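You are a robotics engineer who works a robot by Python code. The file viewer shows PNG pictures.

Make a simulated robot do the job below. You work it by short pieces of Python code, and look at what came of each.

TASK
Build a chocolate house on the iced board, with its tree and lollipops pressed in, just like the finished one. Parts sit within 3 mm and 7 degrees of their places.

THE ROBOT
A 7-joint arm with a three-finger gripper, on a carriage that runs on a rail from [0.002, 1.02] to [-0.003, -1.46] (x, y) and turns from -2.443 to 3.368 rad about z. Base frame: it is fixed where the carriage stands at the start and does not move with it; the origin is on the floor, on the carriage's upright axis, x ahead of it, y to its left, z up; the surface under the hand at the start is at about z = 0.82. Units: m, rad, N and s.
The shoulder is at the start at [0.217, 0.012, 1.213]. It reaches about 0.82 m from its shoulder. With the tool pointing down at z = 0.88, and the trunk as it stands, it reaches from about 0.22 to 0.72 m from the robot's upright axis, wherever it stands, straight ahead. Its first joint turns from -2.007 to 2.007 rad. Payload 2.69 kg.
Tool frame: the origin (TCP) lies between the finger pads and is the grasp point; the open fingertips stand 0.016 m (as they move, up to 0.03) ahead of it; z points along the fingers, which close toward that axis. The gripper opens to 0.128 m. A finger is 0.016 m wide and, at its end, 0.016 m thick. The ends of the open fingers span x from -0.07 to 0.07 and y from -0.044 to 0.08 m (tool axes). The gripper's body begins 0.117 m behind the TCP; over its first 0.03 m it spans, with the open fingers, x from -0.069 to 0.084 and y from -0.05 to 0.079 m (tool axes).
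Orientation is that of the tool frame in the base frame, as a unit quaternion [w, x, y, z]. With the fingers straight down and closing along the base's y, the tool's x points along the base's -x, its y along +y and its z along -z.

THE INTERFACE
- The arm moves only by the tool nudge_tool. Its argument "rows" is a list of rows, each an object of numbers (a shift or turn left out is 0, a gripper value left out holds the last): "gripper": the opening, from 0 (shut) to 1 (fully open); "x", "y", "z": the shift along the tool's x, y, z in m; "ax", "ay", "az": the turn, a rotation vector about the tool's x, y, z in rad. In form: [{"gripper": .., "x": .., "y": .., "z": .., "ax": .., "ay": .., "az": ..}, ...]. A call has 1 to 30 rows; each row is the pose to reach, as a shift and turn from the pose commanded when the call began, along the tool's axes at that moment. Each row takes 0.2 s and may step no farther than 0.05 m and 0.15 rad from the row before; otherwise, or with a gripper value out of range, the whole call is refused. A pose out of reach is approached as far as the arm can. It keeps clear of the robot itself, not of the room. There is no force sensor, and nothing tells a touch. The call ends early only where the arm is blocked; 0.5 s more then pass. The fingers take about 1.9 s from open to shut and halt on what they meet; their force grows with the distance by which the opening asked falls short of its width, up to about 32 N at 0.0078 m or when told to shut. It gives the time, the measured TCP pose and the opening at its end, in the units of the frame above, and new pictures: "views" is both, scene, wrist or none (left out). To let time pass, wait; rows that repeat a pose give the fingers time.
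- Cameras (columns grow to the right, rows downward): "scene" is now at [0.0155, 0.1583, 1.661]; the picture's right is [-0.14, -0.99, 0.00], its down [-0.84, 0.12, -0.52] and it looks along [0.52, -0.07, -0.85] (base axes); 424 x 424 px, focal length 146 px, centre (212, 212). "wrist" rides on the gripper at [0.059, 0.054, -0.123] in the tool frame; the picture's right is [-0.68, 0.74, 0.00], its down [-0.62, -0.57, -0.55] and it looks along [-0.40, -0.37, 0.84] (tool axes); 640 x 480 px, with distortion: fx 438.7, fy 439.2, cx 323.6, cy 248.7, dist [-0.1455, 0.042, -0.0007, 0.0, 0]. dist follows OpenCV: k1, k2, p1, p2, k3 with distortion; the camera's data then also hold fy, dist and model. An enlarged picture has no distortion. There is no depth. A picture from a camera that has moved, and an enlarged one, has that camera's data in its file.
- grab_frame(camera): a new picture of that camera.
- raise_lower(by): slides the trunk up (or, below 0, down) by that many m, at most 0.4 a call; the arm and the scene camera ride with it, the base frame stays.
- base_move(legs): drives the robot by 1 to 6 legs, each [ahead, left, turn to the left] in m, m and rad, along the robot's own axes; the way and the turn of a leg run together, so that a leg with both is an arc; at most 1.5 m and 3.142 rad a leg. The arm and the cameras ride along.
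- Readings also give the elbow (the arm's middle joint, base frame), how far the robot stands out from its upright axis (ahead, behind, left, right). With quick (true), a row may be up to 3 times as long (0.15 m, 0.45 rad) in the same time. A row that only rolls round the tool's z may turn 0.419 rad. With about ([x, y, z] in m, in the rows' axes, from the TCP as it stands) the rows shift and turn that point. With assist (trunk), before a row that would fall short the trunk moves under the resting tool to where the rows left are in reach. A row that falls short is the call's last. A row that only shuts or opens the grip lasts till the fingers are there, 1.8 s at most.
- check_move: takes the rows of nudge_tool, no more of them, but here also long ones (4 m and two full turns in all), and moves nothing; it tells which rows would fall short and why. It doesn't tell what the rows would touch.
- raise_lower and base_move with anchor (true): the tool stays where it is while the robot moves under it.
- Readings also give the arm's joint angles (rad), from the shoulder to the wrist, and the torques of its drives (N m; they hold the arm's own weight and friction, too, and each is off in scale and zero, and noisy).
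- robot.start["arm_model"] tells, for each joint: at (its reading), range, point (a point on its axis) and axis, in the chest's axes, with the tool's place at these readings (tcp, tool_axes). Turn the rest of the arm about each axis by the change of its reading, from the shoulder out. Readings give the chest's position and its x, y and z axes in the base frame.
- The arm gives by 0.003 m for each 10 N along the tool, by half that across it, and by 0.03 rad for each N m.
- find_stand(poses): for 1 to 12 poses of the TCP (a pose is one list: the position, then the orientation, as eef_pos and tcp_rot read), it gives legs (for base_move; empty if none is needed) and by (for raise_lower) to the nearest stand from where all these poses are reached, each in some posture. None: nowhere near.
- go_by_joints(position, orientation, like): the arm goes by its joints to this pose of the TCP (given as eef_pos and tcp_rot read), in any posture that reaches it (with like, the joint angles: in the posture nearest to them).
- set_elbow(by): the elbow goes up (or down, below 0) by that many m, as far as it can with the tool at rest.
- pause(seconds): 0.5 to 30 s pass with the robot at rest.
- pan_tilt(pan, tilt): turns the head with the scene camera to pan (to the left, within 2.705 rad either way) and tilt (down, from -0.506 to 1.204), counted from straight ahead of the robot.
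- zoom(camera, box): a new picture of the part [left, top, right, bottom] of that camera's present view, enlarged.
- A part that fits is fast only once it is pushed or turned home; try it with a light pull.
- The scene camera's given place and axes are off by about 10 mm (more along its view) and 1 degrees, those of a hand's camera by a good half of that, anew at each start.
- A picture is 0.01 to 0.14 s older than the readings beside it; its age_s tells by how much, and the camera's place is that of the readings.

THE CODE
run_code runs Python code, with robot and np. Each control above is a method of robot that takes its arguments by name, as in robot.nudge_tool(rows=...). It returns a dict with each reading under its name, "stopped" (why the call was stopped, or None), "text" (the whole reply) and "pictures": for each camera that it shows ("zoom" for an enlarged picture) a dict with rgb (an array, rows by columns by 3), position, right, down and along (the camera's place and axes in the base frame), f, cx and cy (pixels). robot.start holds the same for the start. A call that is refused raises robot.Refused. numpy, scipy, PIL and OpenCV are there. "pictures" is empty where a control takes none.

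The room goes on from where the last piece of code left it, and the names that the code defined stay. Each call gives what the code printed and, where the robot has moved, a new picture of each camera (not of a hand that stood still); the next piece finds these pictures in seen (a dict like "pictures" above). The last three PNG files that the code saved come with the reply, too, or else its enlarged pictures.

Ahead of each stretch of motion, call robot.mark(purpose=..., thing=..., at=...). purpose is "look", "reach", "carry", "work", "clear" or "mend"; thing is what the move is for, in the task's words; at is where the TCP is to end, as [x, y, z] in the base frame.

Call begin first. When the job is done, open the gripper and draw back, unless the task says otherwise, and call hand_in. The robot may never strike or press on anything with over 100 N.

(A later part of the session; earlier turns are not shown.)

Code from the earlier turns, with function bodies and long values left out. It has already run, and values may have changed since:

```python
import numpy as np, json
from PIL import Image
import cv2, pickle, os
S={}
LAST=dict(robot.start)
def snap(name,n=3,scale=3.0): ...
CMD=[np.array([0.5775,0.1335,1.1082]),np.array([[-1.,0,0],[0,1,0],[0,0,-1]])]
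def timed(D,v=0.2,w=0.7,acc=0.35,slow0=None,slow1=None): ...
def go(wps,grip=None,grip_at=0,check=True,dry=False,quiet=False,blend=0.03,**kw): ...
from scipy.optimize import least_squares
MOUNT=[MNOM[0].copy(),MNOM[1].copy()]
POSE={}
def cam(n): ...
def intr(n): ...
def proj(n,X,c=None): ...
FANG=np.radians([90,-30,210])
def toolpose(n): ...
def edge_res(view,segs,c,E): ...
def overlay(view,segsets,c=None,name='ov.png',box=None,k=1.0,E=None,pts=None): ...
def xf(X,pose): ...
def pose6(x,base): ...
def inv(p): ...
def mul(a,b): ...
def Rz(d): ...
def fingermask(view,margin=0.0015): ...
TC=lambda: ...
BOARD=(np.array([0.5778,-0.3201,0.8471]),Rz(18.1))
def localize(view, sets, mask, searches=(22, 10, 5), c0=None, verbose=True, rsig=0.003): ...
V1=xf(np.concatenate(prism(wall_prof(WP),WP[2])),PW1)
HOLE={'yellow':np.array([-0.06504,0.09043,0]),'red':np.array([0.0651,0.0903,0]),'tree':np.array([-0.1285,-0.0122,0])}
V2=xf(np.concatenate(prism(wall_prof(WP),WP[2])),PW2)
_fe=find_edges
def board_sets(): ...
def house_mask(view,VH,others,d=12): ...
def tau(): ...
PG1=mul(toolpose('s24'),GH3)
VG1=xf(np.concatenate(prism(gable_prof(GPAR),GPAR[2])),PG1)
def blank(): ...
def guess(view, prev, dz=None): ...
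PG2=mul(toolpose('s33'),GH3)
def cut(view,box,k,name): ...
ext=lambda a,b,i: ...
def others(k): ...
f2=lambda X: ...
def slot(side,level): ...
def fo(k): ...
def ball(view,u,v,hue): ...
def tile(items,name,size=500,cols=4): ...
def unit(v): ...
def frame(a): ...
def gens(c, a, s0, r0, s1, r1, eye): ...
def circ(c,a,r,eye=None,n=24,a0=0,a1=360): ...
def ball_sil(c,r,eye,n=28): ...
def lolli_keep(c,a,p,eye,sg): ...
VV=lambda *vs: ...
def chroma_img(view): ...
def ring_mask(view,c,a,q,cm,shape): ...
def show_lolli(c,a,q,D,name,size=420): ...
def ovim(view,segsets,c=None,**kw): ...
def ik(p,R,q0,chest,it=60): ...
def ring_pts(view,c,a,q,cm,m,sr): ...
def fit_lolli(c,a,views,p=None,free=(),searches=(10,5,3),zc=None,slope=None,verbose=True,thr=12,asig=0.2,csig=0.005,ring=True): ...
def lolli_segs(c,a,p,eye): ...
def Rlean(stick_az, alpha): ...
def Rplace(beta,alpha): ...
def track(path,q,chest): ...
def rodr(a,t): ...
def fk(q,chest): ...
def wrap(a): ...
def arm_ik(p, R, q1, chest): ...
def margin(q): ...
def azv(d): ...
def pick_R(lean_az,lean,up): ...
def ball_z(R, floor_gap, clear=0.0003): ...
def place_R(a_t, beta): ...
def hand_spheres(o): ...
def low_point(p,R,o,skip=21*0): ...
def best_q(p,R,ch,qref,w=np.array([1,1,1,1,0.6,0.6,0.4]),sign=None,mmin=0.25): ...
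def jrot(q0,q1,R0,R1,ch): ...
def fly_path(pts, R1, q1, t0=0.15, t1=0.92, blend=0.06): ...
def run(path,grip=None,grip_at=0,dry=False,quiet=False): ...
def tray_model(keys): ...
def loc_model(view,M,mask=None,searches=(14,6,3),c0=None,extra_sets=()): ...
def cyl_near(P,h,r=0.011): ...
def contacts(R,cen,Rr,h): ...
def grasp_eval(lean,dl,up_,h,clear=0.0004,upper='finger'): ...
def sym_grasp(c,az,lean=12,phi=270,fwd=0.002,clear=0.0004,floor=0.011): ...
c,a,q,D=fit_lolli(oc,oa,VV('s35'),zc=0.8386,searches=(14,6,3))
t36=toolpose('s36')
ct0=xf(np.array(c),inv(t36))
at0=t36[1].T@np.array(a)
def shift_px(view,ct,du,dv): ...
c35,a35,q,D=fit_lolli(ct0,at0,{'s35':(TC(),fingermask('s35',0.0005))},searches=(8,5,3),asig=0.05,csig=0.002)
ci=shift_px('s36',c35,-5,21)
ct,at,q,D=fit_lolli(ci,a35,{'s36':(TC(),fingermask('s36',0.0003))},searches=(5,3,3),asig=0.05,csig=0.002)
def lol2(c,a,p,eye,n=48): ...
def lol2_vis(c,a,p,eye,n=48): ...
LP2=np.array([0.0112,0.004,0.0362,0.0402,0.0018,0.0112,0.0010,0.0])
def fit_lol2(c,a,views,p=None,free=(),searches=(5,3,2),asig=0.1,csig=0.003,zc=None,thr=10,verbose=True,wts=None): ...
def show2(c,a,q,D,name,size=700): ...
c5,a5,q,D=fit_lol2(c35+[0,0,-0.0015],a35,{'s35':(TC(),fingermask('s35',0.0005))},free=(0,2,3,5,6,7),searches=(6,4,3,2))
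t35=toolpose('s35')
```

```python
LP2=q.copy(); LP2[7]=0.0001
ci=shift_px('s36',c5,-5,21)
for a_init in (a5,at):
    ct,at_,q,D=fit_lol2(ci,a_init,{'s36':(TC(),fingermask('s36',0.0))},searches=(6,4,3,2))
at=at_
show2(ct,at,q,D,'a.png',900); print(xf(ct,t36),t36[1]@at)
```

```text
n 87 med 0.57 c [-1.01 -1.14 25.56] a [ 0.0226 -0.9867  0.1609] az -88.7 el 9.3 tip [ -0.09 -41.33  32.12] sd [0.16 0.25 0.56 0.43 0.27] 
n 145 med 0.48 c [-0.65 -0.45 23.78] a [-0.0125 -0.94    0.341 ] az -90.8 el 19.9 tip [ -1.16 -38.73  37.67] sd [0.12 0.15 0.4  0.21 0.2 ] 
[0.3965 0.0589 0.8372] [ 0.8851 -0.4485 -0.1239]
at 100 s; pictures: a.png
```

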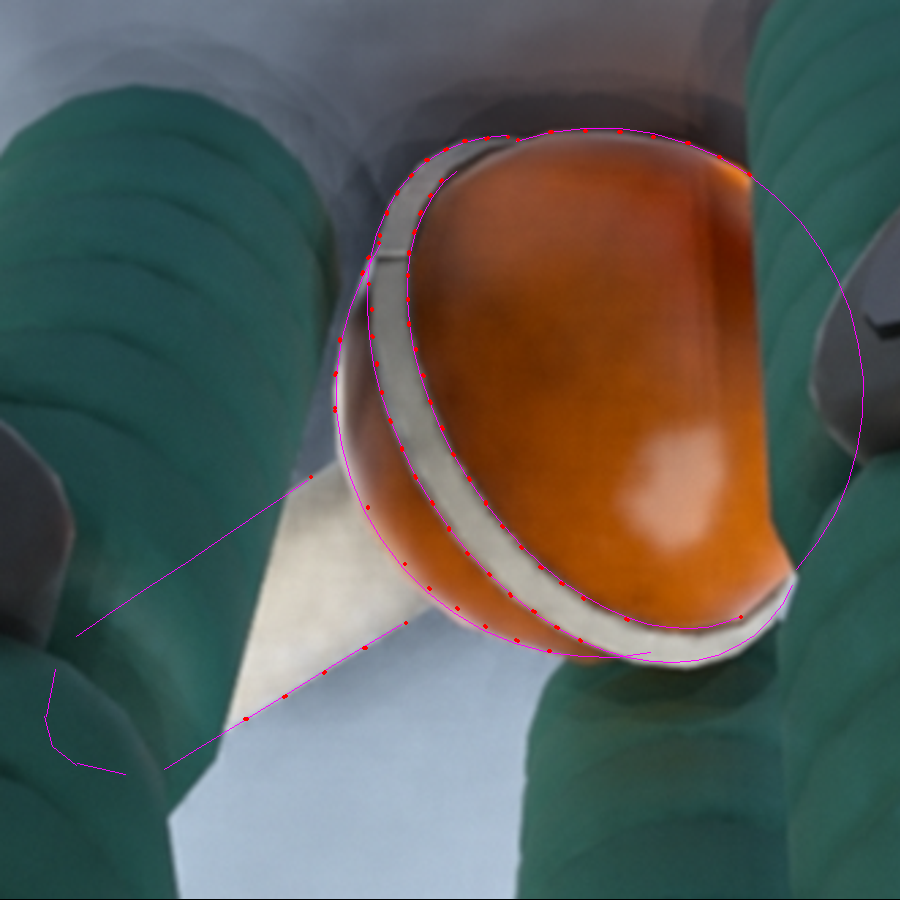

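```python
def fmask(view,ks=(0,1),margin=0.0):
    s=S[view]; H,W=s['rgb'].shape[:2]; m=np.zeros((H,W),np.uint8); Rr=s['opening']/2+0.008
    r2=np.interp(s['opening'],[0,0.0153,0.0397,0.128],[0.0155,0.023,0.0355,0.08]); dz=np.interp(s['opening'],[0,0.0153,0.04,0.07,0.128],[-0.0035,-0.0019,0,0,-0.0144])
    chain=[[(Rr,0.0226+dz,0.008),(Rr,-0.008+dz,0.008)],[(Rr+0.0068,-0.0126+dz,0.011),(r2,-0.055+dz,0.0115)],[(Rr,-0.016+dz,0.008),(r2-0.007,-0.05+dz,0.009)],[(r2,-0.055+dz,0.0105),(0.04,-0.105,0.010)]]
    for k in ks:
        er=np.array([np.cos(FANG[k]),np.sin(FANG[k]),0])
        for a,b in chain:
            for t in np.linspace(0,1,25):
                r,z,rad=np.array(a)*(1-t)+np.array(b)*t; Y=(er*r+[0,0,z]-MOUNT[0])@MOUNT[1]
                if Y[2]<0.02: continue
                cv2.circle(m,(int(s['cx']+s['f']*Y[0]/Y[2]),int(s['cy']+s['f']*Y[1]/Y[2])),int(s['f']*(rad+margin)*np.linalg.norm(Y)**0.5/Y[2]**1.5),1,-1)
    return m
print(np.degrees(FANG))
ct,at,q,D=fit_lol2(ct,at,{'s36':(TC(),fmask('s36',(0,1),0.0))},searches=(4,3,2))
show2(ct,at,q,D,'a.png',700)
# clearance model
def obb(c,half,yaw=0): return ('b',np.array(c,float),np.array(half,float),Rz(yaw))
def bbox(c,half): return ('b',xf(np.array(c,float),BOARD),np.array(half,float),BOARD[1])
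def cyl(xy,r,z0,z1): return ('c',np.array([xy[0],xy[1],(z0+z1)/2]),np.array([r,(z1-z0)/2]),None)
ENV={'table':obb((0.584,0.05,0.773),(0.263,0.53,0.05)),'tray':obb((0.584,0.244,0.825),(0.24,0.322,0.0028)),
 'board':bbox((-0.04025,0.018,-0.012),(0.1305,0.0905,0.012)),
 'walls':bbox((0,0,0.026),(0.052,0.052,0.026)),'gab1':bbox((0,0,0.036),(0.043,0.05,0.036)),'gab2':bbox((0,0,0.05),(0.017,0.05,0.052)),
 'fin':obb((0.75,0.13,0.9),(0.1,0.135,0.086)),'rack':obb((0.4576,0.40,0.8366),(0.0152,0.15,0.009)),
 'trunk':cyl((0.457,0.48),0.01,0.84,0.895),'tip':cyl((0.495,0.503),0.012,0.8275,0.85),'chim':cyl((0.696,0.368),0.014,0.8275,0.86),
 'st1':cyl((0.42,0.235),0.03,0.8275,0.843),'st2':cyl((0.39,0.50),0.026,0.8275,0.843),'st3':cyl((0.394,-0.008),0.022,0.8275,0.843),'st4':cyl((0.41,0.37),0.018,0.8275,0.843),
 'B1':obb((0.5375,0.205,0.839),(0.066,0.018,0.012)),'B2':obb((0.537,0.146,0.839),(0.066,0.018,0.012)),'B3':obb((0.5495,0.03,0.839),(0.066,0.018,0.012),7.7),'B4':obb((0.63,-0.151,0.834),(0.066,0.018,0.012),-5.2),
 'R':obb((0.5367,0.0813,0.839),(0.066,0.02,0.012)),'red':cyl((0.475,0.277),0.02,0.83,0.87),'blue':obb((0.487,0.556,0.8386),(0.027,0.012,0.0115)),'yellow':obb((0.776,0.397,0.8345),(0.027,0.012,0.0115),147.5),
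 'rimy':obb((0.584,0.572,0.829),(0.24,0.006,0.006))}
def sdist(P,o):
    if o[0]=='b': d=np.abs((P-o[1])@o[3])-o[2]
    else: Q=P-o[1]; d=np.stack([np.hypot(Q[:,0],Q[:,1]),np.abs(Q[:,2])],1)-o[2]
    return np.linalg.norm(np.maximum(d,0),axis=1)+np.minimum(d.max(1),0)
def clear(path,o,held=None,skip=(),top=6,Q=None,chest=None):
    H=hand_spheres(o); res={}
    for i,(p,R) in enumerate(path):
        sets=[('hand',xf(H[:,:3],(p,R)),H[:,3],H[:,2])]
        if held is not None: sets.append(('held',xf(held[:,:3],(p,R)),held[:,3],held[:,2]))
        if Q is not None:
            J=fk(Q[i],chest)[2]; P=np.linspace(J[3][0],J[5][0],8); sets.append(('arm',P,np.full(8,0.06),np.zeros(8)))
        for nm,W,r,z in sets:
            for k,e in ENV.items():
                if k in skip: continue
                d=sdist(W,e)-r; j=d.argmin()
                if (nm,k) not in res or d[j]<res[nm,k][0]: res[nm,k]=(d[j],i,z[j])
    print('  clear:',', '.join(f'{a}-{b} {v[0]*1e3:.0f} (row {v[1]}, z{v[2]*1e3:.0f})' for (a,b),v in sorted(res.items(),key=lambda t:t[1][0])[:top]))
def lol_sph(ct,at): return np.array([(*ct,0.0125)]+[(*(ct+at*s),0.004) for s in(0.016,0.023,0.03,0.0365)])
CH=np.array(LAST['chest position']); q0=np.array(LAST['joint angles'])
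HW={k:xf(v,BOARD) for k,v in HOLE.items()}
def lol_pose(key,ct,at,beta,h):
    R=place_R(at,beta); return HW[key]+[0,0,0.0407+h]-R@ct,R
for beta in (90,100,110,120):
    p,R=lol_pose('orange',ct,at,beta,-0.0075); b=best_q(p,R,CH,q0,sign=1); print(beta,p,np.round(b[1],2),b[0].round(2),margin(b[1]).round(2)); clear([(p,R)],0.034,Q=[b[1]],chest=CH)
```

```text
[ 90. -30. 210.]
n 170 med 0.4 c [-0.23  0.01 22.26] a [ 0.0007 -0.9454  0.326 ] az -90.0 el 19.0 tip [ -0.2  -38.49  35.54] sd [0.08 0.1  0.24 0.14 0.15] 
90 [ 0.4136 -0.2833  0.8872] [-0.4  -0.55  1.56  1.42 -1.09  1.65 -2.17] 1.51 0.84
  clear: hand-board 13 (row 0, z22), hand-table 37 (row 0, z22), hand-walls 63 (row 0, z-13), hand-tray 69 (row 0, z-160), hand-st3 71 (row 0, z-280), hand-gab1 72 (row 0, z-13)
100 [ 0.41   -0.2836  0.8872] [-0.4  -0.66  1.53  1.58 -1.11  1.5  -2.03] 1.44 0.97
  clear: hand-board 13 (row 0, z22), hand-table 37 (row 0, z22), hand-tray 69 (row 0, z-190), hand-walls 71 (row 0, z22), hand-st3 71 (row 0, z-280), arm-st3 76 (row 0, z0)
110 [ 0.4064 -0.2845  0.8872] [-0.4  -0.78  1.52  1.73 -1.15  1.37 -1.88] 1.41 0.83
  clear: hand-board 13 (row 0, z22), hand-table 37 (row 0, z22), hand-tray 71 (row 0, z-190), hand-walls 72 (row 0, z22), hand-gab1 81 (row 0, z22), hand-st3 84 (row 0, z-280)
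120 [ 0.4031 -0.2861  0.8872] [-0.4  -0.91  1.52  1.87 -1.21  1.25 -1.72] 1.43 0.69
  clear: hand-board 13 (row 0, z22), hand-table 37 (row 0, z22), hand-walls 74 (row 0, z22), hand-tray 80 (row 0, z-190), hand-gab1 83 (row 0, z22), arm-table 103 (row 0, z0)
at 100 s; pictures: a.png
```

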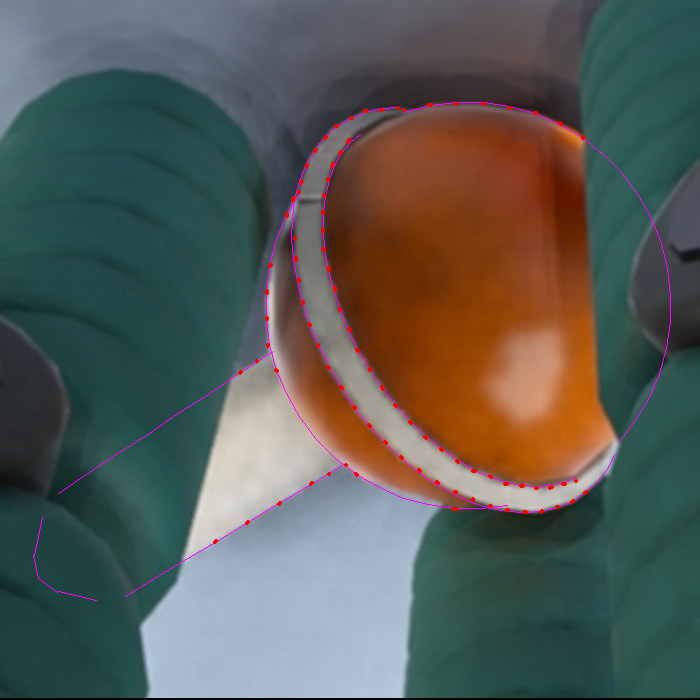

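```python
p1,R1=lol_pose('orange',ct,at,108,0.006); b=best_q(p1,R1,CH,q0,sign=1); q1=b[1]; print(p1,q1)
p0=CMD[0].copy()
D=fly_path([(*(p0+[0,0,0.075]),0.05),(*(p1+[0,0.0,0.055]),0.05),p1],R1,q1,t0=0.07,t1=0.9)
path=timed(D,v=0.2,w=0.7,slow0=(0.01,0.05),slow1=(0.02,0.05))
run(path,dry=True); qe,e,Q=track(path,q0,CH); clear(path,0.0243,lol_sph(ct,at),Q=Q,chest=CH,top=10)
print([round(float((p+R@(ct+at*0.04))[2]),3) for p,R in path])
```

```text
[ 0.4071 -0.2843  0.9007] [-0.4    -0.7601  1.4703  1.7522 -1.142   1.3936 -1.9099]
26 rows; every row is in reach | my ik err 0.0 end q [-0.5  -0.62  1.47  1.8  -1.18  1.36 -1.86] min|q6| 0.74 margin 0.65 max step [0.04 0.04 0.07 0.04 0.04 0.11 0.17]
  clear: held-tray 6 (row 0, z22), held-board 6 (row 25, z34), hand-tray 7 (row 0, z21), held-table 11 (row 0, z22), hand-table 12 (row 0, z21), hand-st3 17 (row 0, z21), hand-board 29 (row 25, z21), held-st3 32 (row 0, z22), held-R 44 (row 0, z34), held-B3 51 (row 0, z34)
[0.841, 0.855, 0.878, 0.901, 0.912, 0.915, 0.915, 0.915, 0.915, 0.914, 0.913, 0.911, 0.91, 0.908, 0.907, 0.905, 0.905, 0.904, 0.904, 0.904, 0.905, 0.9, 0.882, 0.869, 0.86, 0.853]
at 100 s; pictures: scene, wrist
```

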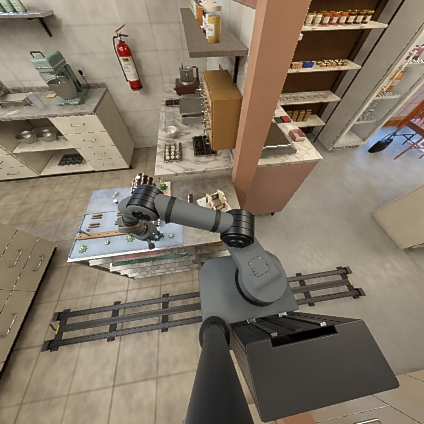

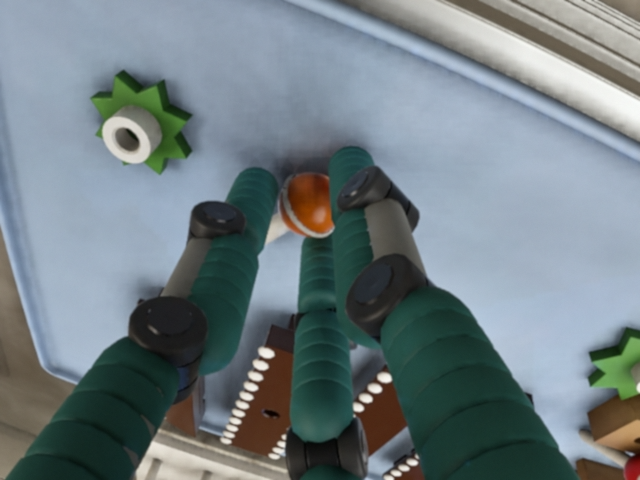

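```python
pe,_=lol_pose('orange',ct,at,108,-0.0075)
robot.mark(purpose='carry',thing='orange lollipop',at=[round(float(x),4) for x in pe])
run(path); snap('s37'); cut('s37',(0,0,2160,1620),0.6,'a.png')
```

```text
run t 105.4 eef [ 0.4061 -0.2824  0.9008] eef-cmd mm [-1.   1.9  0.1] rot deg [-0.4  -0.56 -0.03] open 0.0243 stopped None
   q [-0.51, -0.586, 1.477, 1.799, -1.192, 1.363, -1.847] tau [0.81, -0.26, -10.97, 1.5, 0.23, 1.53, 0.01] base [-0.0014, -0.3762, 0.017] chest [-0.0013, -0.3737, 1.2332]
at 105 s; pictures: scene, wrist, a.png
```

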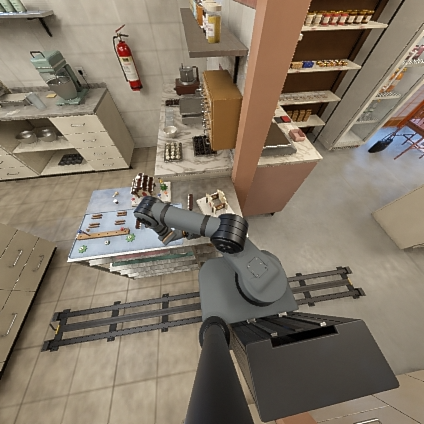

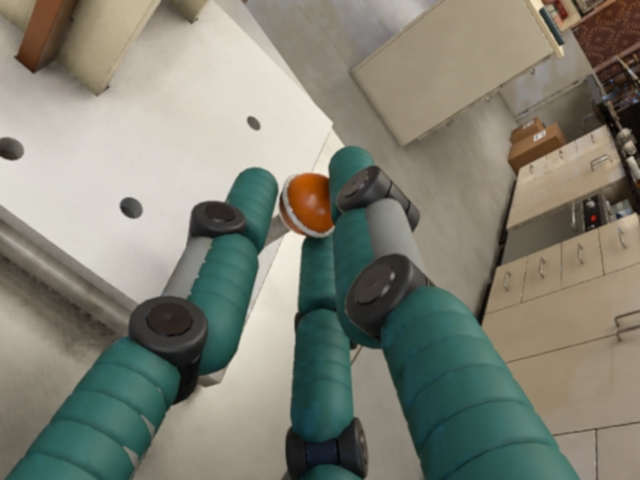

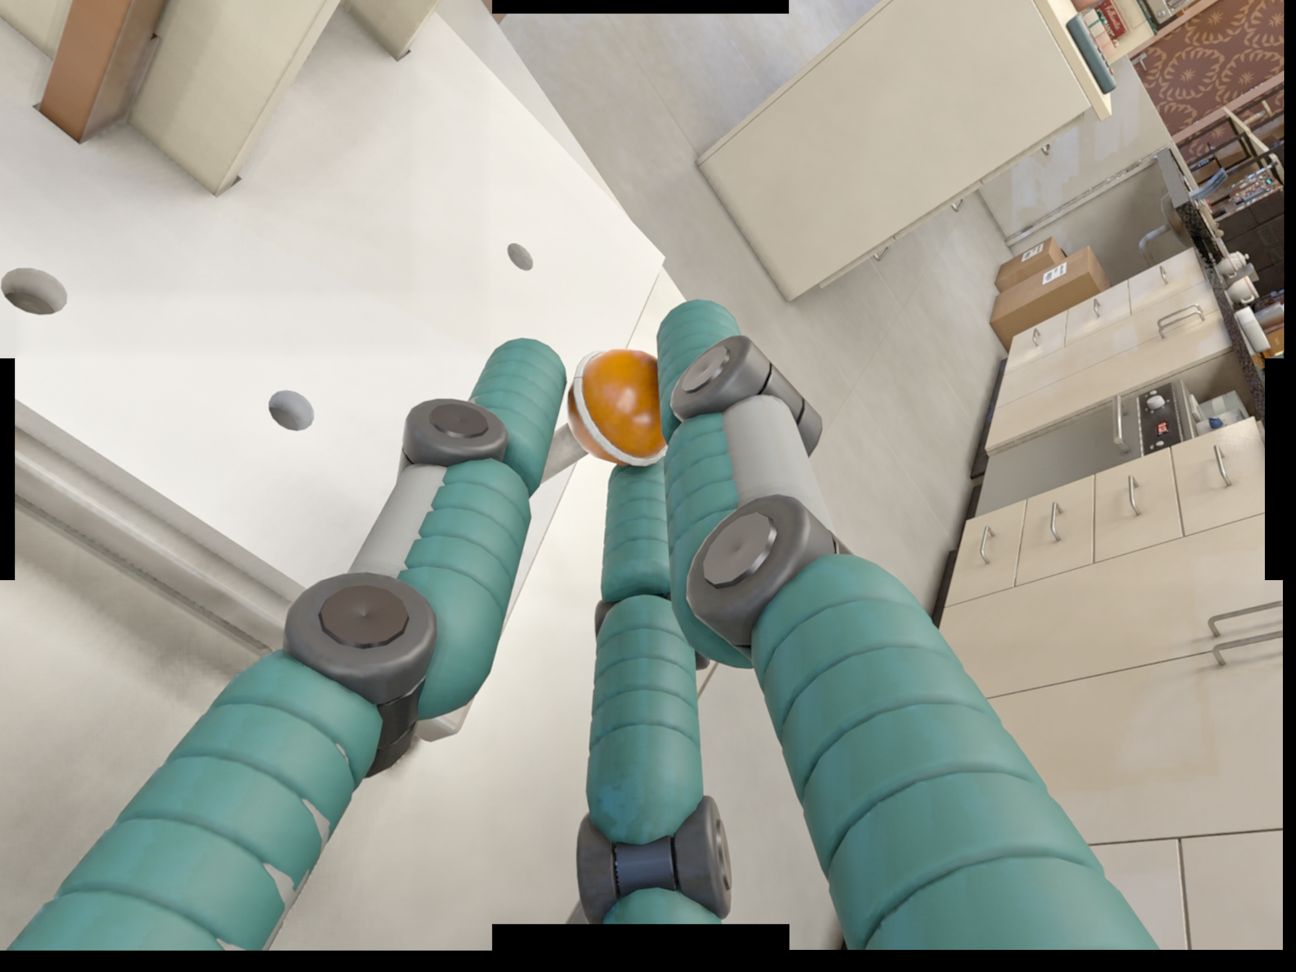

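```python
def lolV(ct,at): return np.array([ct+s*at+r*np.array(d) for s,r in((0,0.013),(0.04,0.005)) for d in np.r_[np.eye(3),-np.eye(3),0.58*np.array([[i,j,k] for i in(1,-1) for j in(1,-1) for k in(1,-1)])]])
print([k for k in ('V1','V2','VG1','VG2','PG1','PG2','GV','GP') if k in globals()])
print(V1.shape,VG1.shape,PG1,PG2)
VG2=xf(xf(VG1,inv(PG1)),PG2)
HV=[V1,V2,VG1,VG2]
m=house_mask('s37',lolV(ct,at),HV,d=6)
E=localize('s37',board_sets(),m,searches=(22,10,5))
overlay('s37',[s for s,_ in board_sets()],E=E,name='a.png',box=(0,0,1300,1300),k=1.0)
ct2,at2,q,D=fit_lol2(ct,at,{'s37':(TC(),fmask('s37',(0,1),0.0))},searches=(4,3,2))
t=toolpose('s37'); print('tip vs hole',(xf(ct2+at2*0.0407,t)-HW['orange'])*1e3,'axis',t[1]@at2)
```

```text
['V1', 'V2', 'VG1', 'PG1', 'PG2', 'GP']
(32, 3) (72, 3) (array([ 0.5648, -0.2806,  0.8374]), array([[ 0.9526, -0.3041,  0.005 ],
       [ 0.3041,  0.9526,  0.0017],
       [-0.0053, -0.0001,  1.    ]])) (array([ 0.5912, -0.3608,  0.8374]), array([[-0.9519,  0.3063, -0.005 ],
       [-0.3063, -0.9519,  0.0012],
       [-0.0044,  0.0027,  1.    ]]))
loc n 88 med 0.08 inl 0.95 tool [ 0.4033 -0.2784  0.9011] -cmd [-3.82  5.91  0.37] deg [-1.96 -1.38  0.26] vs readings [-2.4  3.3  0.7] sd [0.14 0.16 0.26]
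n 163 med 0.47 c [-0.76 -0.56 23.55] a [-0.02   -0.9463  0.3228] az -91.2 el 18.8 tip [ -1.58 -39.1   36.7 ] sd [0.11 0.15 0.32 0.15 0.18] 
tip vs hole [-3.5849  3.0005  6.3205] axis [ 0.0035 -0.0375 -0.9993]
at 105 s; pictures: a.png
```

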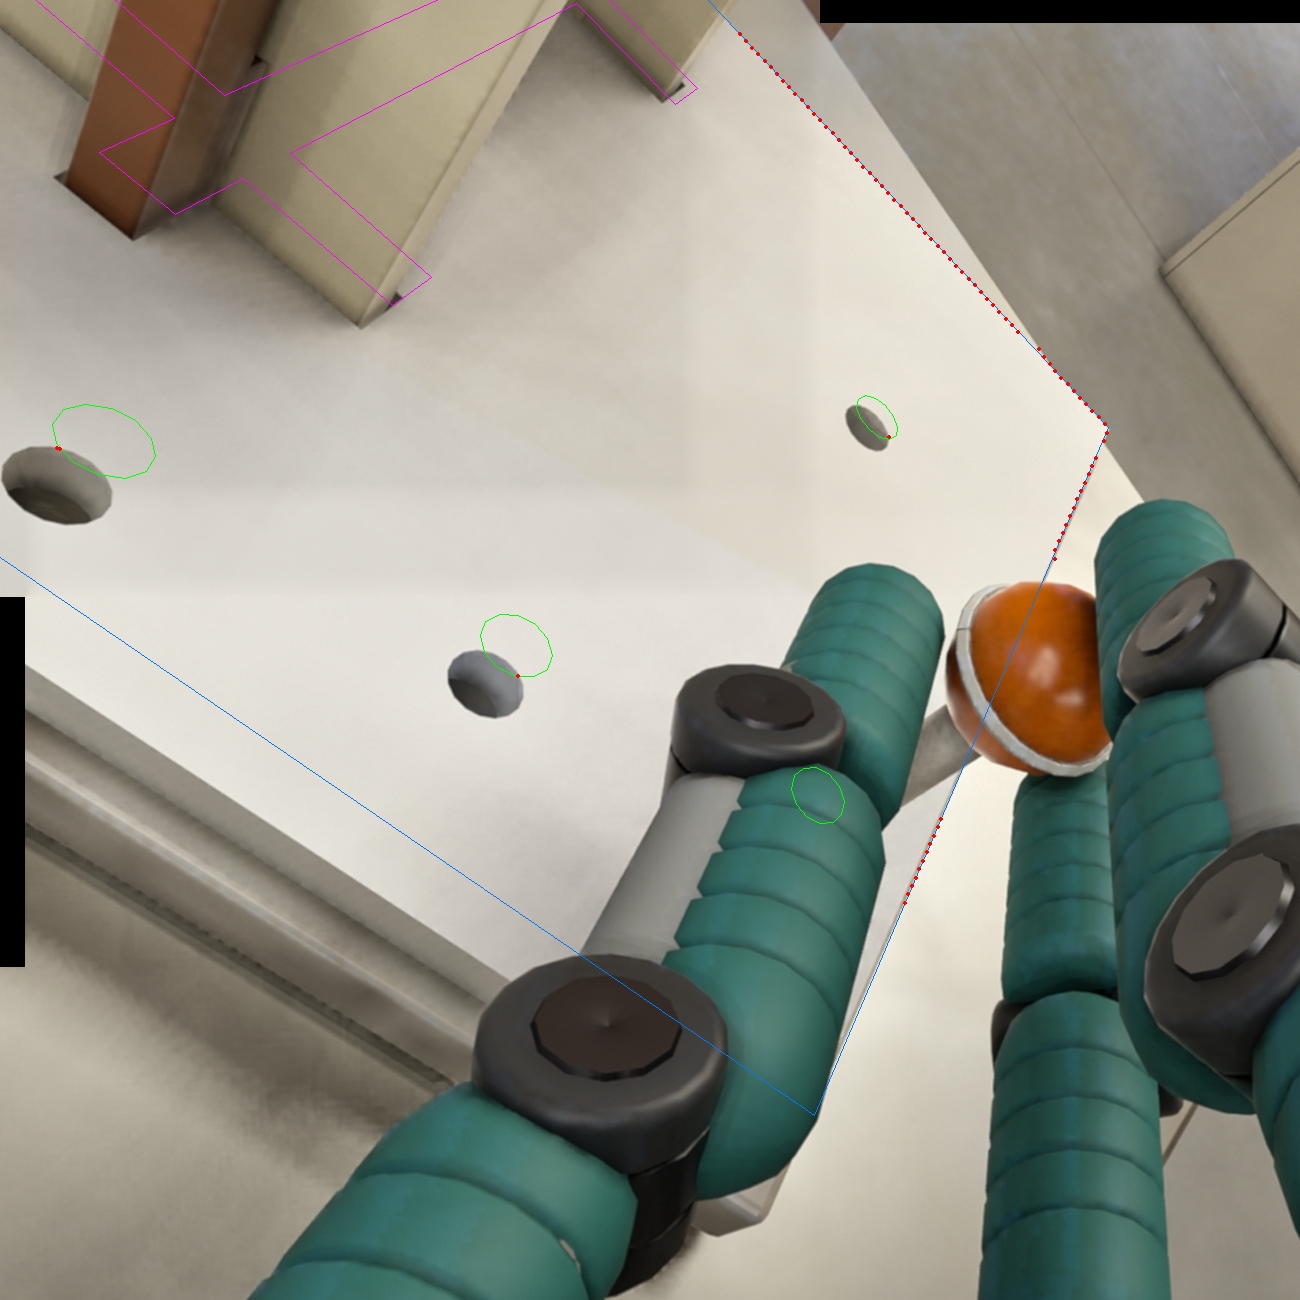

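```python
POSE.pop('s37',None); c_r=cam('s37')
X=np.array([HW['yellow'],HW['blue'],HW['tree'],xf(np.array([-0.1707,-0.0723,0]),BOARD)]); uv=np.array([(57,485),(486,684),(867,428),(1108,428)],float)
print(proj('s37',X,c_r))
def campnp(view,X,uv,psig=0.01,rsig=0.02):
    POSE.pop(view,None); t0=toolpose(view)
    s=least_squares(lambda x:np.r_[(proj(view,X,mul(pose6(x,t0),TC()))-uv).ravel(),x[:3]/psig,x[3:]/rsig],np.zeros(6),x_scale=1e-3)
    print('pnp',np.round(s.x[:3]*1e3,1),np.round(np.degrees(s.x[3:]),2),np.round(s.fun[:-6],1)); return mul(pose6(s.x,t0),TC())
c0=campnp('s37',X,uv)
E=localize('s37',board_sets(),m,searches=(10,6,4),c0=c0,rsig=0.01)
overlay('s37',[s for s,_ in board_sets()],E=E,name='a.png',box=(0,0,1300,1300),k=1.0)
t=toolpose('s37'); print('tip vs hole',(xf(ct+at*0.0407,t)-HW['orange'])*1e3,(xf(ct2+at2*0.0407,t)-HW['orange'])*1e3,'axis',t[1]@at)
```

```text
[[  96.6666  454.2937]
 [ 516.3944  657.2006]
 [ 887.3995  412.3391]
 [1123.7558  417.5732]]
pnp [ 0.8 -3.7  3. ] [ 0.1   0.22 -0.23] [-0.   0.2  0.  -0.1  0.  -0.5 -0.   0.4]
loc n 232 med 0.17 inl 0.9 tool [ 0.4063 -0.2853  0.9036] -cmd [-0.77 -0.99  2.84] deg [-0.23 -0.44 -0.3 ] vs readings [ 0.7 -3.6  3.1] sd [0.09 0.06 0.2 ]
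tip vs hole [-0.5153 -1.2161  8.9687] [-1.546  -2.4931  8.0153] axis [ 0.0076 -0.004  -1.    ]
at 105 s; pictures: a.png
```

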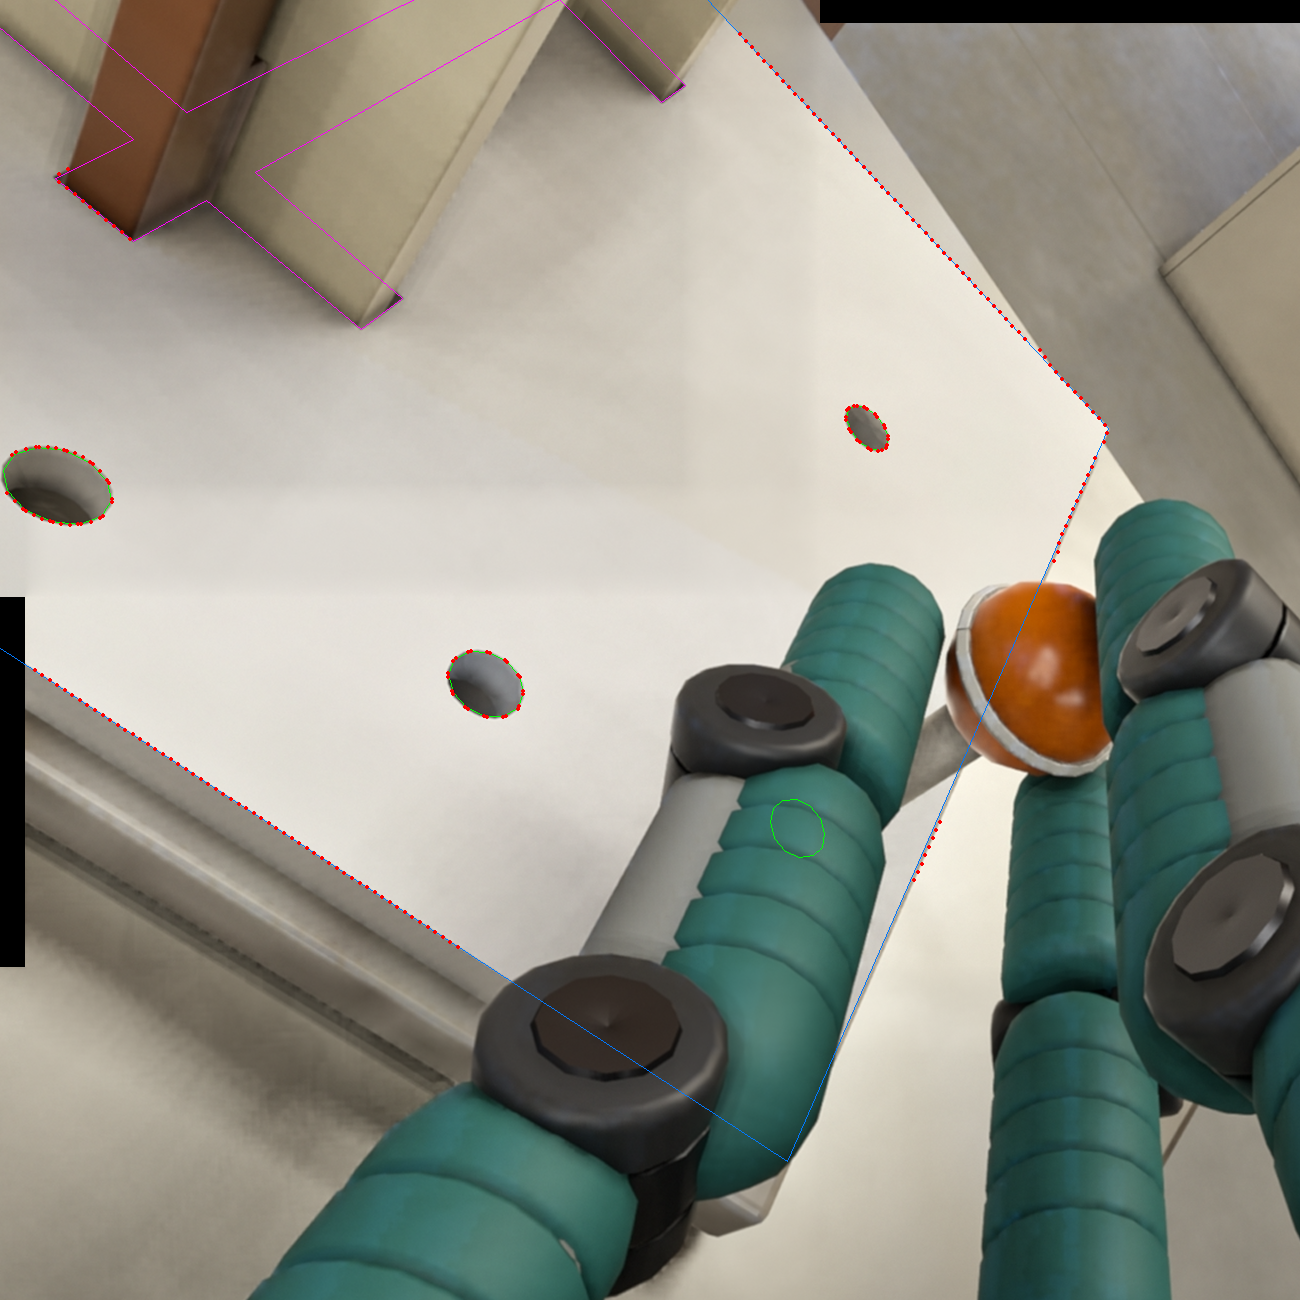

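```python
ct=np.array([-0.0001,0.0001,0.022]); at=unit([0,-0.9458,0.3245]); LT=0.0407
def tipvs(view,key,ct_=None,at_=None):
    t=toolpose(view); c_=ct if ct_ is None else ct_; a_=at if at_ is None else at_
    d=xf(c_+a_*LT,t)-HW[key]; ax=t[1]@a_
    print('tip-hole mm',np.round(d*1e3,2),'ball-hole',np.round((xf(c_,t)-HW[key])*1e3,2),'tilt deg',np.round(np.degrees(ax[:2]),1)); return d
d=tipvs('s37','orange'); tau0=tau(); e0=np.array(LAST['eef_pos'])-CMD[0]
pA=CMD[0]-[d[0],d[1],0.005]; pB=CMD[0]-d+[0,0,-0.0045]
go([(pA,CMD[1],0.002),(pB,CMD[1])],v=0.015)
print(tau()-tau0); snap('s38')
m=house_mask('s38',lolV(ct,at),HV,d=6)
E=localize('s38',board_sets(),m,searches=(14,8,4),c0=guess('s38','s37'),rsig=0.01); d=tipvs('s38','orange')
c2,a2,q,D=fit_lol2(ct,at,{'s38':(TC(),fmask('s38',(0,1),0.0))},searches=(4,3,2)); show2(c2,a2,q,D,'b.png',600)
overlay('s38',[s for s,_ in board_sets()],E=E,name='a.png',box=(0,0,1300,1300),k=0.7)
```

```text
tip-hole mm [-0.5  -0.92  9.14] ball-hole [-0.77 -0.81 49.84] tilt deg [ 0.4 -0.2]
go t 106.7 eef [ 0.4065 -0.2807  0.8881] eef-cmd mm [-1.1  2.7  1. ] rot deg [-0.54 -0.68  0.04] open 0.0243 stopped None
   q [-0.517, -0.574, 1.52, 1.749, -1.197, 1.37, -1.852] tau [0.96, 0.53, -10.37, 1.58, 0.2, 1.06, 0.0] base [-0.0014, -0.3762, 0.017] chest [-0.0015, -0.3734, 1.2333]
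[ 0.15  0.79  0.6   0.08 -0.03 -0.47 -0.01]
loc n 259 med 0.25 inl 0.93 tool [ 0.407  -0.2842  0.8907] -cmd [-0.56 -0.82  3.6 ] deg [-0.37 -0.57 -0.31] vs readings [ 0.1 -2.9  2.3] sd [0.07 0.06 0.07]
tip-hole mm [ 0.32  0.05 -3.68] ball-hole [-0.04  0.26 37.02] tilt deg [ 0.5 -0.3]
n 156 med 0.43 c [-0.75 -0.57 23.53] a [-0.0195 -0.9469  0.3208] az -91.2 el 18.7 tip [ -1.55 -39.13  36.6 ] sd [0.12 0.16 0.33 0.15 0.17]
at 107 s; pictures: scene, wrist, b.png, a.png
```

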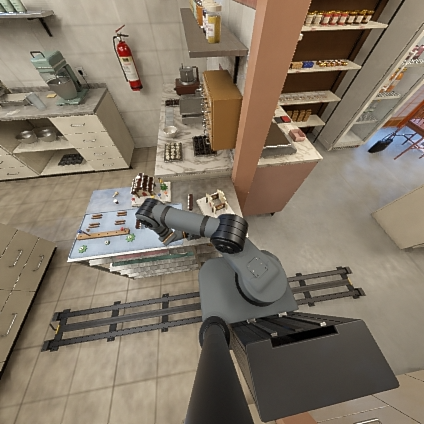

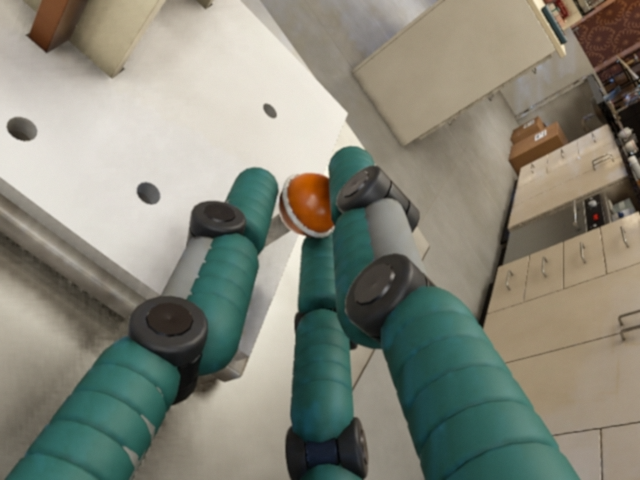

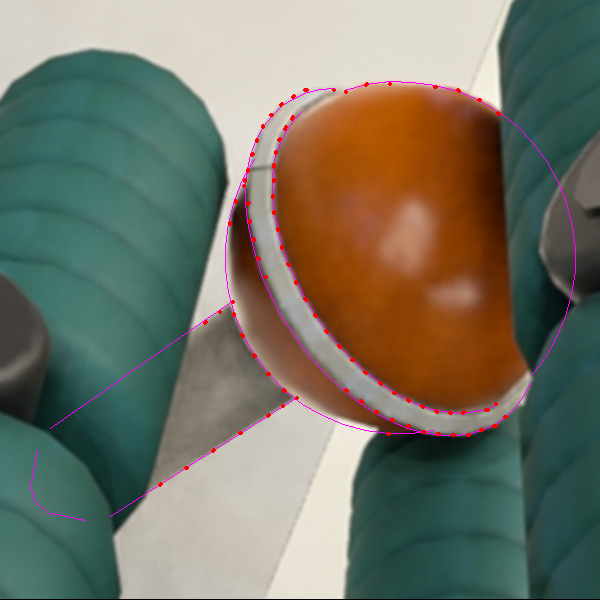

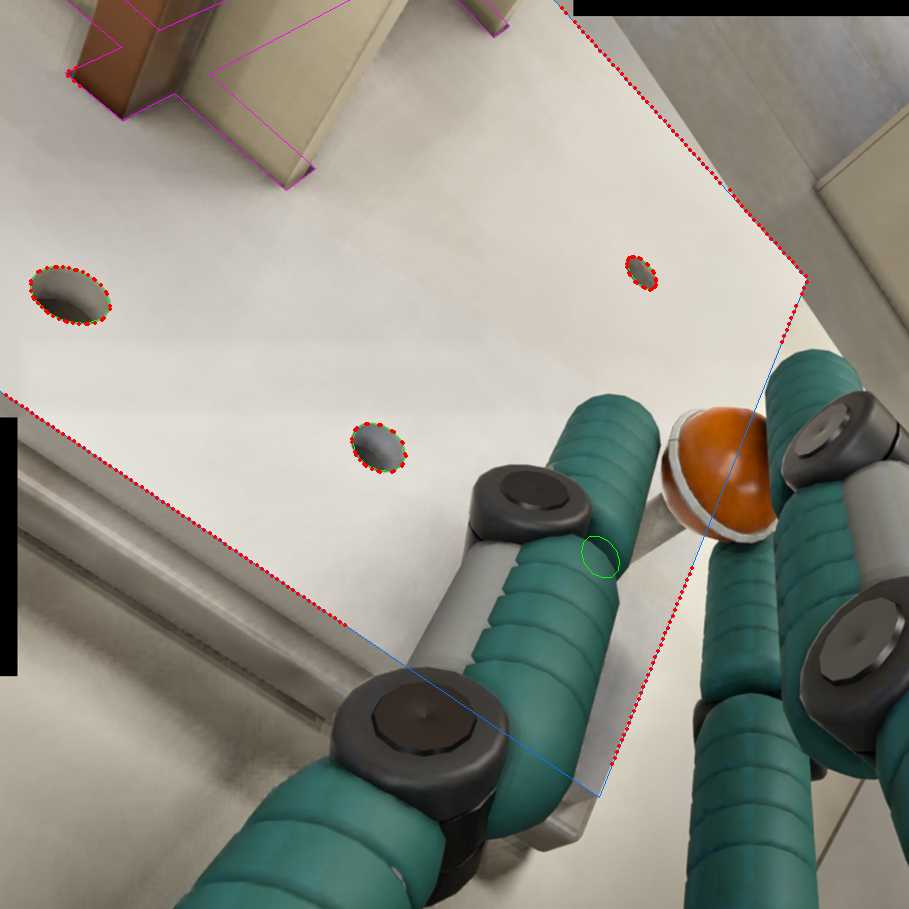

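```python
def jacv(pt=None):
    q=np.array(LAST['joint angles']); p,R,J=fk(q,np.array(LAST['chest position'])); x=p if pt is None else p+R@pt
    return np.array([np.cross(a,x-o) for o,a in J]).T
def force(t0,pt=None):
    Jv=jacv(pt); w=np.array([0.5,1,1,1,1.5,1.5,0]); return np.round(-np.linalg.lstsq(Jv.T*w[:,None],(tau()-t0)*w,rcond=None)[0],1)
def look_lol(name,prev,key,ks=(0,1),show=True):
    snap(name); m=house_mask(name,lolV(ct,at),HV+PL,d=6)
    E=localize(name,board_sets(),m,searches=(14,8,4),c0=guess(name,prev),rsig=0.01); d=tipvs(name,key)
    c2,a2,q,D=fit_lol2(ct,at,{name:(TC(),fmask(name,ks,0.0))},searches=(6,4,3,2))
    if show: show2(c2,a2,q,D,'b.png',600)
    return d,c2,a2
PL=[]
robot.mark(purpose='work',thing='orange lollipop',at=[round(float(x),4) for x in CMD[0]-[0,0,0.0035]])
tau0=tau()
go([(CMD[0]-[0,0,0.006],CMD[1])],v=0.008)
print(tau()-tau0,force(tau0,ct)); d,c2,a2=look_lol('s39','s38','orange')
```

```text
go t 107.8 eef [ 0.4059 -0.2802  0.8845] eef-cmd mm [-1.7  3.2  3.4] rot deg [-0.47 -1.15 -0.04] open 0.0231 stopped None
   q [-0.52, -0.574, 1.538, 1.73, -1.201, 1.377, -1.848] tau [1.62, 0.95, -8.0, 0.55, 0.92, -0.67, -0.13] base [-0.0014, -0.3762, 0.017] chest [-0.0018, -0.3735, 1.2334]
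[ 0.66  0.42  2.37 -1.03  0.72 -1.73 -0.13] [3.  2.4 9.5]
loc n 56 med 0.08 inl 0.88 tool [ 0.4067 -0.2838  0.885 ] -cmd [-0.86 -0.38  3.91] deg [-0.05 -0.03 -0.5 ] vs readings [-0.3 -4.5  0.8] sd [0.28 0.21 0.2 ]
tip-hole mm [-0.49  0.74 -9.54] ball-hole [-0.47  0.72 31.16] tilt deg [-0.  0.]
n 151 med 0.37 c [-0.68 -0.59 23.38] a [-0.0146 -0.9521  0.3054] az -90.9 el 17.8 tip [ -1.28 -39.36  35.81] sd [0.11 0.16 0.33 0.14 0.16]
at 108 s; pictures: scene, wrist, b.png
```

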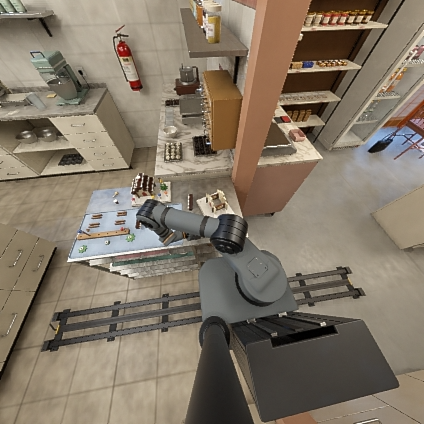

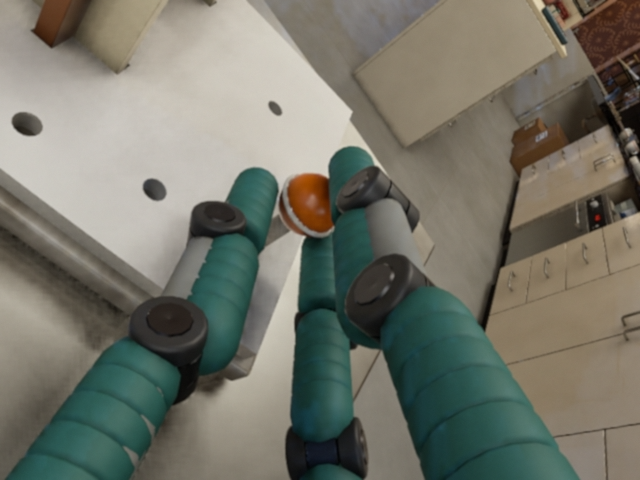

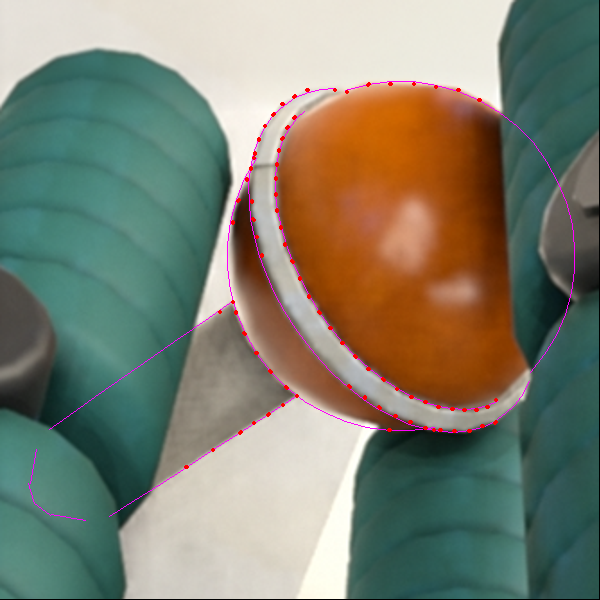

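```python
def guess2(view,prev):
    POSE.pop(view,None); keep=POSE.pop(prev); r0=toolpose(prev); POSE[prev]=keep; t0=toolpose(prev); r1=toolpose(view)
    return mul((t0[0]+r1[0]-r0[0],r1[1]@r0[1].T@t0[1]),TC())
def hole_blobs(view,c0,mask,keys=None,win=45):
    g=cv2.GaussianBlur(S[view]['rgb'].astype(np.float32).mean(2),(0,0),1.5); X=[];U=[]
    for k,P in HW.items():
        if k in FILLED or (keys and k not in keys): continue
        if (P-c0[0])@c0[1][:,2]<0.03: continue
        u,v=proj(view,P,c0); rp=int(intr(view)[0]*0.0045/((P-c0[0])@c0[1][:,2])*1.3)+win
        if not(30<u<2130 and 30<v<1590) or mask[int(v),int(u)]: continue
        x0,y0=max(0,int(u)-rp),max(0,int(v)-rp); w=g[y0:int(v)+rp,x0:int(u)+rp]; mm=mask[y0:int(v)+rp,x0:int(u)+rp]>0
        bg=np.median(w[~mm]); b=((w<bg*0.85)&~mm).astype(np.uint8); n,lab,st,ce=cv2.connectedComponentsWithStats(b)
        exp=cv2.contourArea(proj(view,np.array(circ(P,np.array([0,0,1.]),0.0045))[:,0],c0).astype(np.float32))
        ok=[i for i in range(1,n) if 0.75*exp<st[i,4]<1.3*exp]
        if ok:
            i=min(ok,key=lambda i:np.hypot(*(ce[i]+[x0,y0]-[u,v]))); X.append(P); U.append(ce[i]+[x0,y0])
    return np.array(X),np.array(U)
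def loc2(view,prev,mask,c0=None,verbose=True,extra=()):
    c0=c0 or guess2(view,prev); X,U=hole_blobs(view,c0,mask); t0=mul(c0,inv(TC()))
    if len(X):
        s=least_squares(lambda x:np.r_[(proj(view,X,mul(pose6(x,t0),TC()))-U).ravel(),x[:3]/0.003,x[3:]/0.004],np.zeros(6),x_scale=1e-3); c0=mul(pose6(s.x,t0),TC())
        if verbose: print('blobs',len(X),'shift',np.round(s.x[:3]*1e3,1),'res',np.abs(s.fun[:-6]).max().round(1))
    return localize(view,board_sets()+list(extra),mask,searches=(12,7,4),c0=c0,rsig=0.01,verbose=verbose)
FILLED={'orange'}
m=house_mask('s39',lolV(ct,at),HV,d=6); E=loc2('s39','s38',m); d=tipvs('s39','orange')
def look_lol(name,prev,key,ks=(0,1),show=True,c0=None):
    snap(name); m=house_mask(name,lolV(ct,at),HV+PL,d=6)
    E=loc2(name,prev,m,c0=c0); d=tipvs(name,key)
    c2,a2,q,D=fit_lol2(ct,at,{name:(TC(),fmask(name,ks,0.0))},searches=(6,4,3,2))
    if show: show2(c2,a2,q,D,'b.png',500); overlay(name,[s for s,_ in board_sets()],E=E,name='a.png',k=0.45)
    return d,c2,a2
```

```text
blobs 3 shift [ 0.1 -1.4  0.9] res 0.2
loc n 254 med 0.12 inl 0.93 tool [ 0.4072 -0.2836  0.8873] -cmd [-0.38 -0.2   6.2 ] deg [-0.41 -1.   -0.14] vs readings [ 0.2 -4.3  3.1] sd [0.07 0.07 0.08]
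tip-hole mm [ 0.91  0.67 -7.01] ball-hole [ 0.25  0.9  33.68] tilt deg [ 0.9 -0.3]
at 108 s; pictures: none, as the robot has not moved
```

```python
tau1=tau()
go([(CMD[0]+[0,0,0.0048],CMD[1])],v=0.01)
print(tau()-tau0,force(tau0,ct)); d,c2,a2=look_lol('s40','s39','orange')
```

```text
go t 108.5 eef [ 0.4059 -0.2807  0.8848] eef-cmd mm [-1.7  2.7 -1.1] rot deg [-0.2  -0.79  0.01] open 0.0231 stopped None
   q [-0.518, -0.576, 1.527, 1.744, -1.197, 1.365, -1.847] tau [1.43, 0.01, -10.85, 2.28, 0.15, 2.2, -0.07] base [-0.0014, -0.3762, 0.017] chest [-0.0013, -0.3736, 1.2329]
[ 0.47 -0.52 -0.48  0.7  -0.05  1.14 -0.07] [-0.5 -0.4 -4.8]
blobs 3 shift [0.1 0.2 0. ] res 0.1
loc n 255 med 0.14 inl 0.93 tool [ 0.4072 -0.284   0.8875] -cmd [-0.45 -0.63  1.57] deg [-0.11 -0.7  -0.16] vs readings [ 0.3 -4.1  2.8] sd [0.06 0.05 0.06]
tip-hole mm [ 0.59  0.48 -6.98] ball-hole [ 0.14  0.5  33.71] tilt deg [ 0.6 -0. ]
n 150 med 0.42 c [-0.65 -0.7  23.35] a [-0.0057 -0.9531  0.3025] az -90.3 el 17.6 tip [ -0.88 -39.52  35.67] sd [0.11 0.14 0.31 0.14 0.16]
at 109 s; pictures: scene, wrist, b.png, a.png
```

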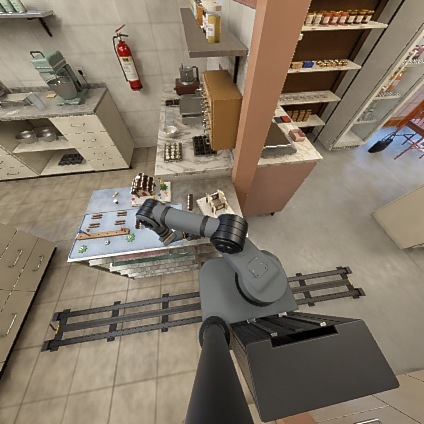

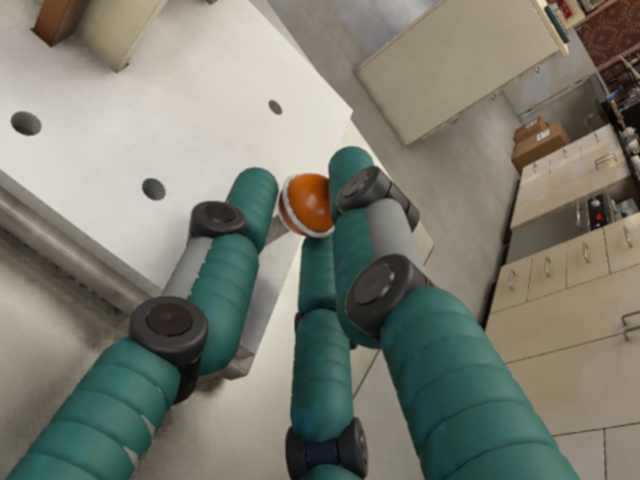

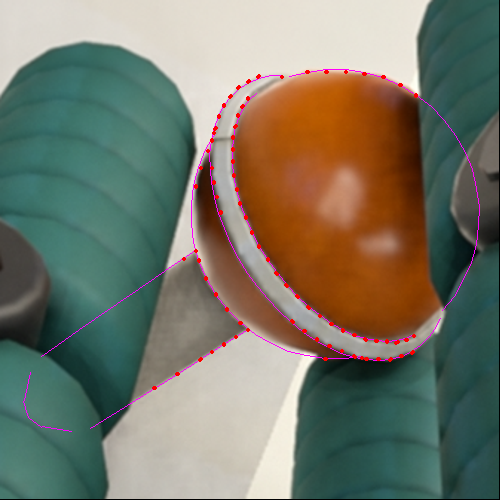

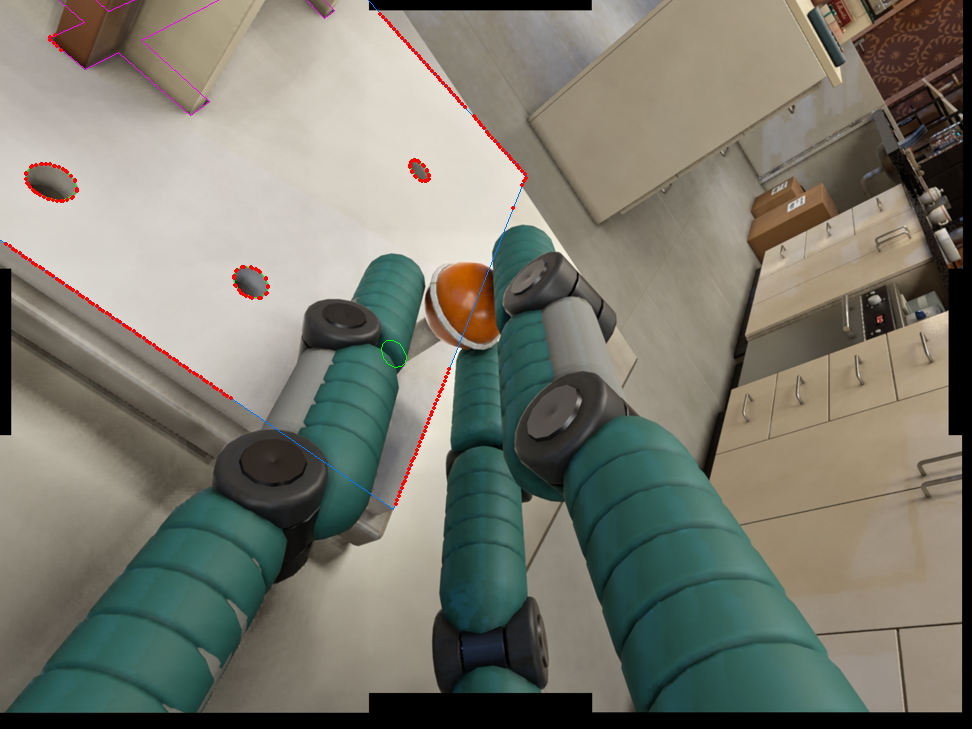

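```python
go([(CMD[0]+[0,0,0.0011],CMD[1])],v=0.01)
print(tau()-tau0,force(tau0,ct)); d,c2,a2=look_lol('s41','s40','orange',show=False); cut('s41',(700,400,1400,1000),0.7,'a.png')
```

```text
go t 108.9 eef [ 0.4077 -0.2814  0.8875] eef-cmd mm [0.1 2.  0.5] rot deg [-0.14 -0.59 -0.11] open 0.0231 stopped None
   q [-0.517, -0.576, 1.52, 1.751, -1.197, 1.365, -1.85] tau [0.98, 0.62, -10.53, 1.54, 0.3, 1.79, -0.09] base [-0.0014, -0.3762, 0.017] chest [-0.0013, -0.3737, 1.2332]
[ 0.02  0.09 -0.16 -0.04  0.1   0.73 -0.09] [ 0.1 -0.3 -2.4]
blobs 3 shift [-0.9 -0.3  0.9] res 0.2
loc n 260 med 0.22 inl 0.94 tool [ 0.4071 -0.2849  0.8896] -cmd [-0.52 -1.47  2.63] deg [-0.15 -0.5  -0.28] vs readings [-0.5 -4.3  3.4] sd [0.06 0.05 0.07]
tip-hole mm [ 0.32 -0.42 -4.82] ball-hole [ 0.01 -0.36 35.87] tilt deg [ 0.4 -0.1]
n 155 med 0.46 c [-0.66 -0.74 23.38] a [-0.0006 -0.9529  0.3034] az -90.0 el 17.7 tip [ -0.68 -39.54  35.74] sd [0.11 0.15 0.32 0.15 0.16]
at 109 s; pictures: scene, wrist, a.png
```

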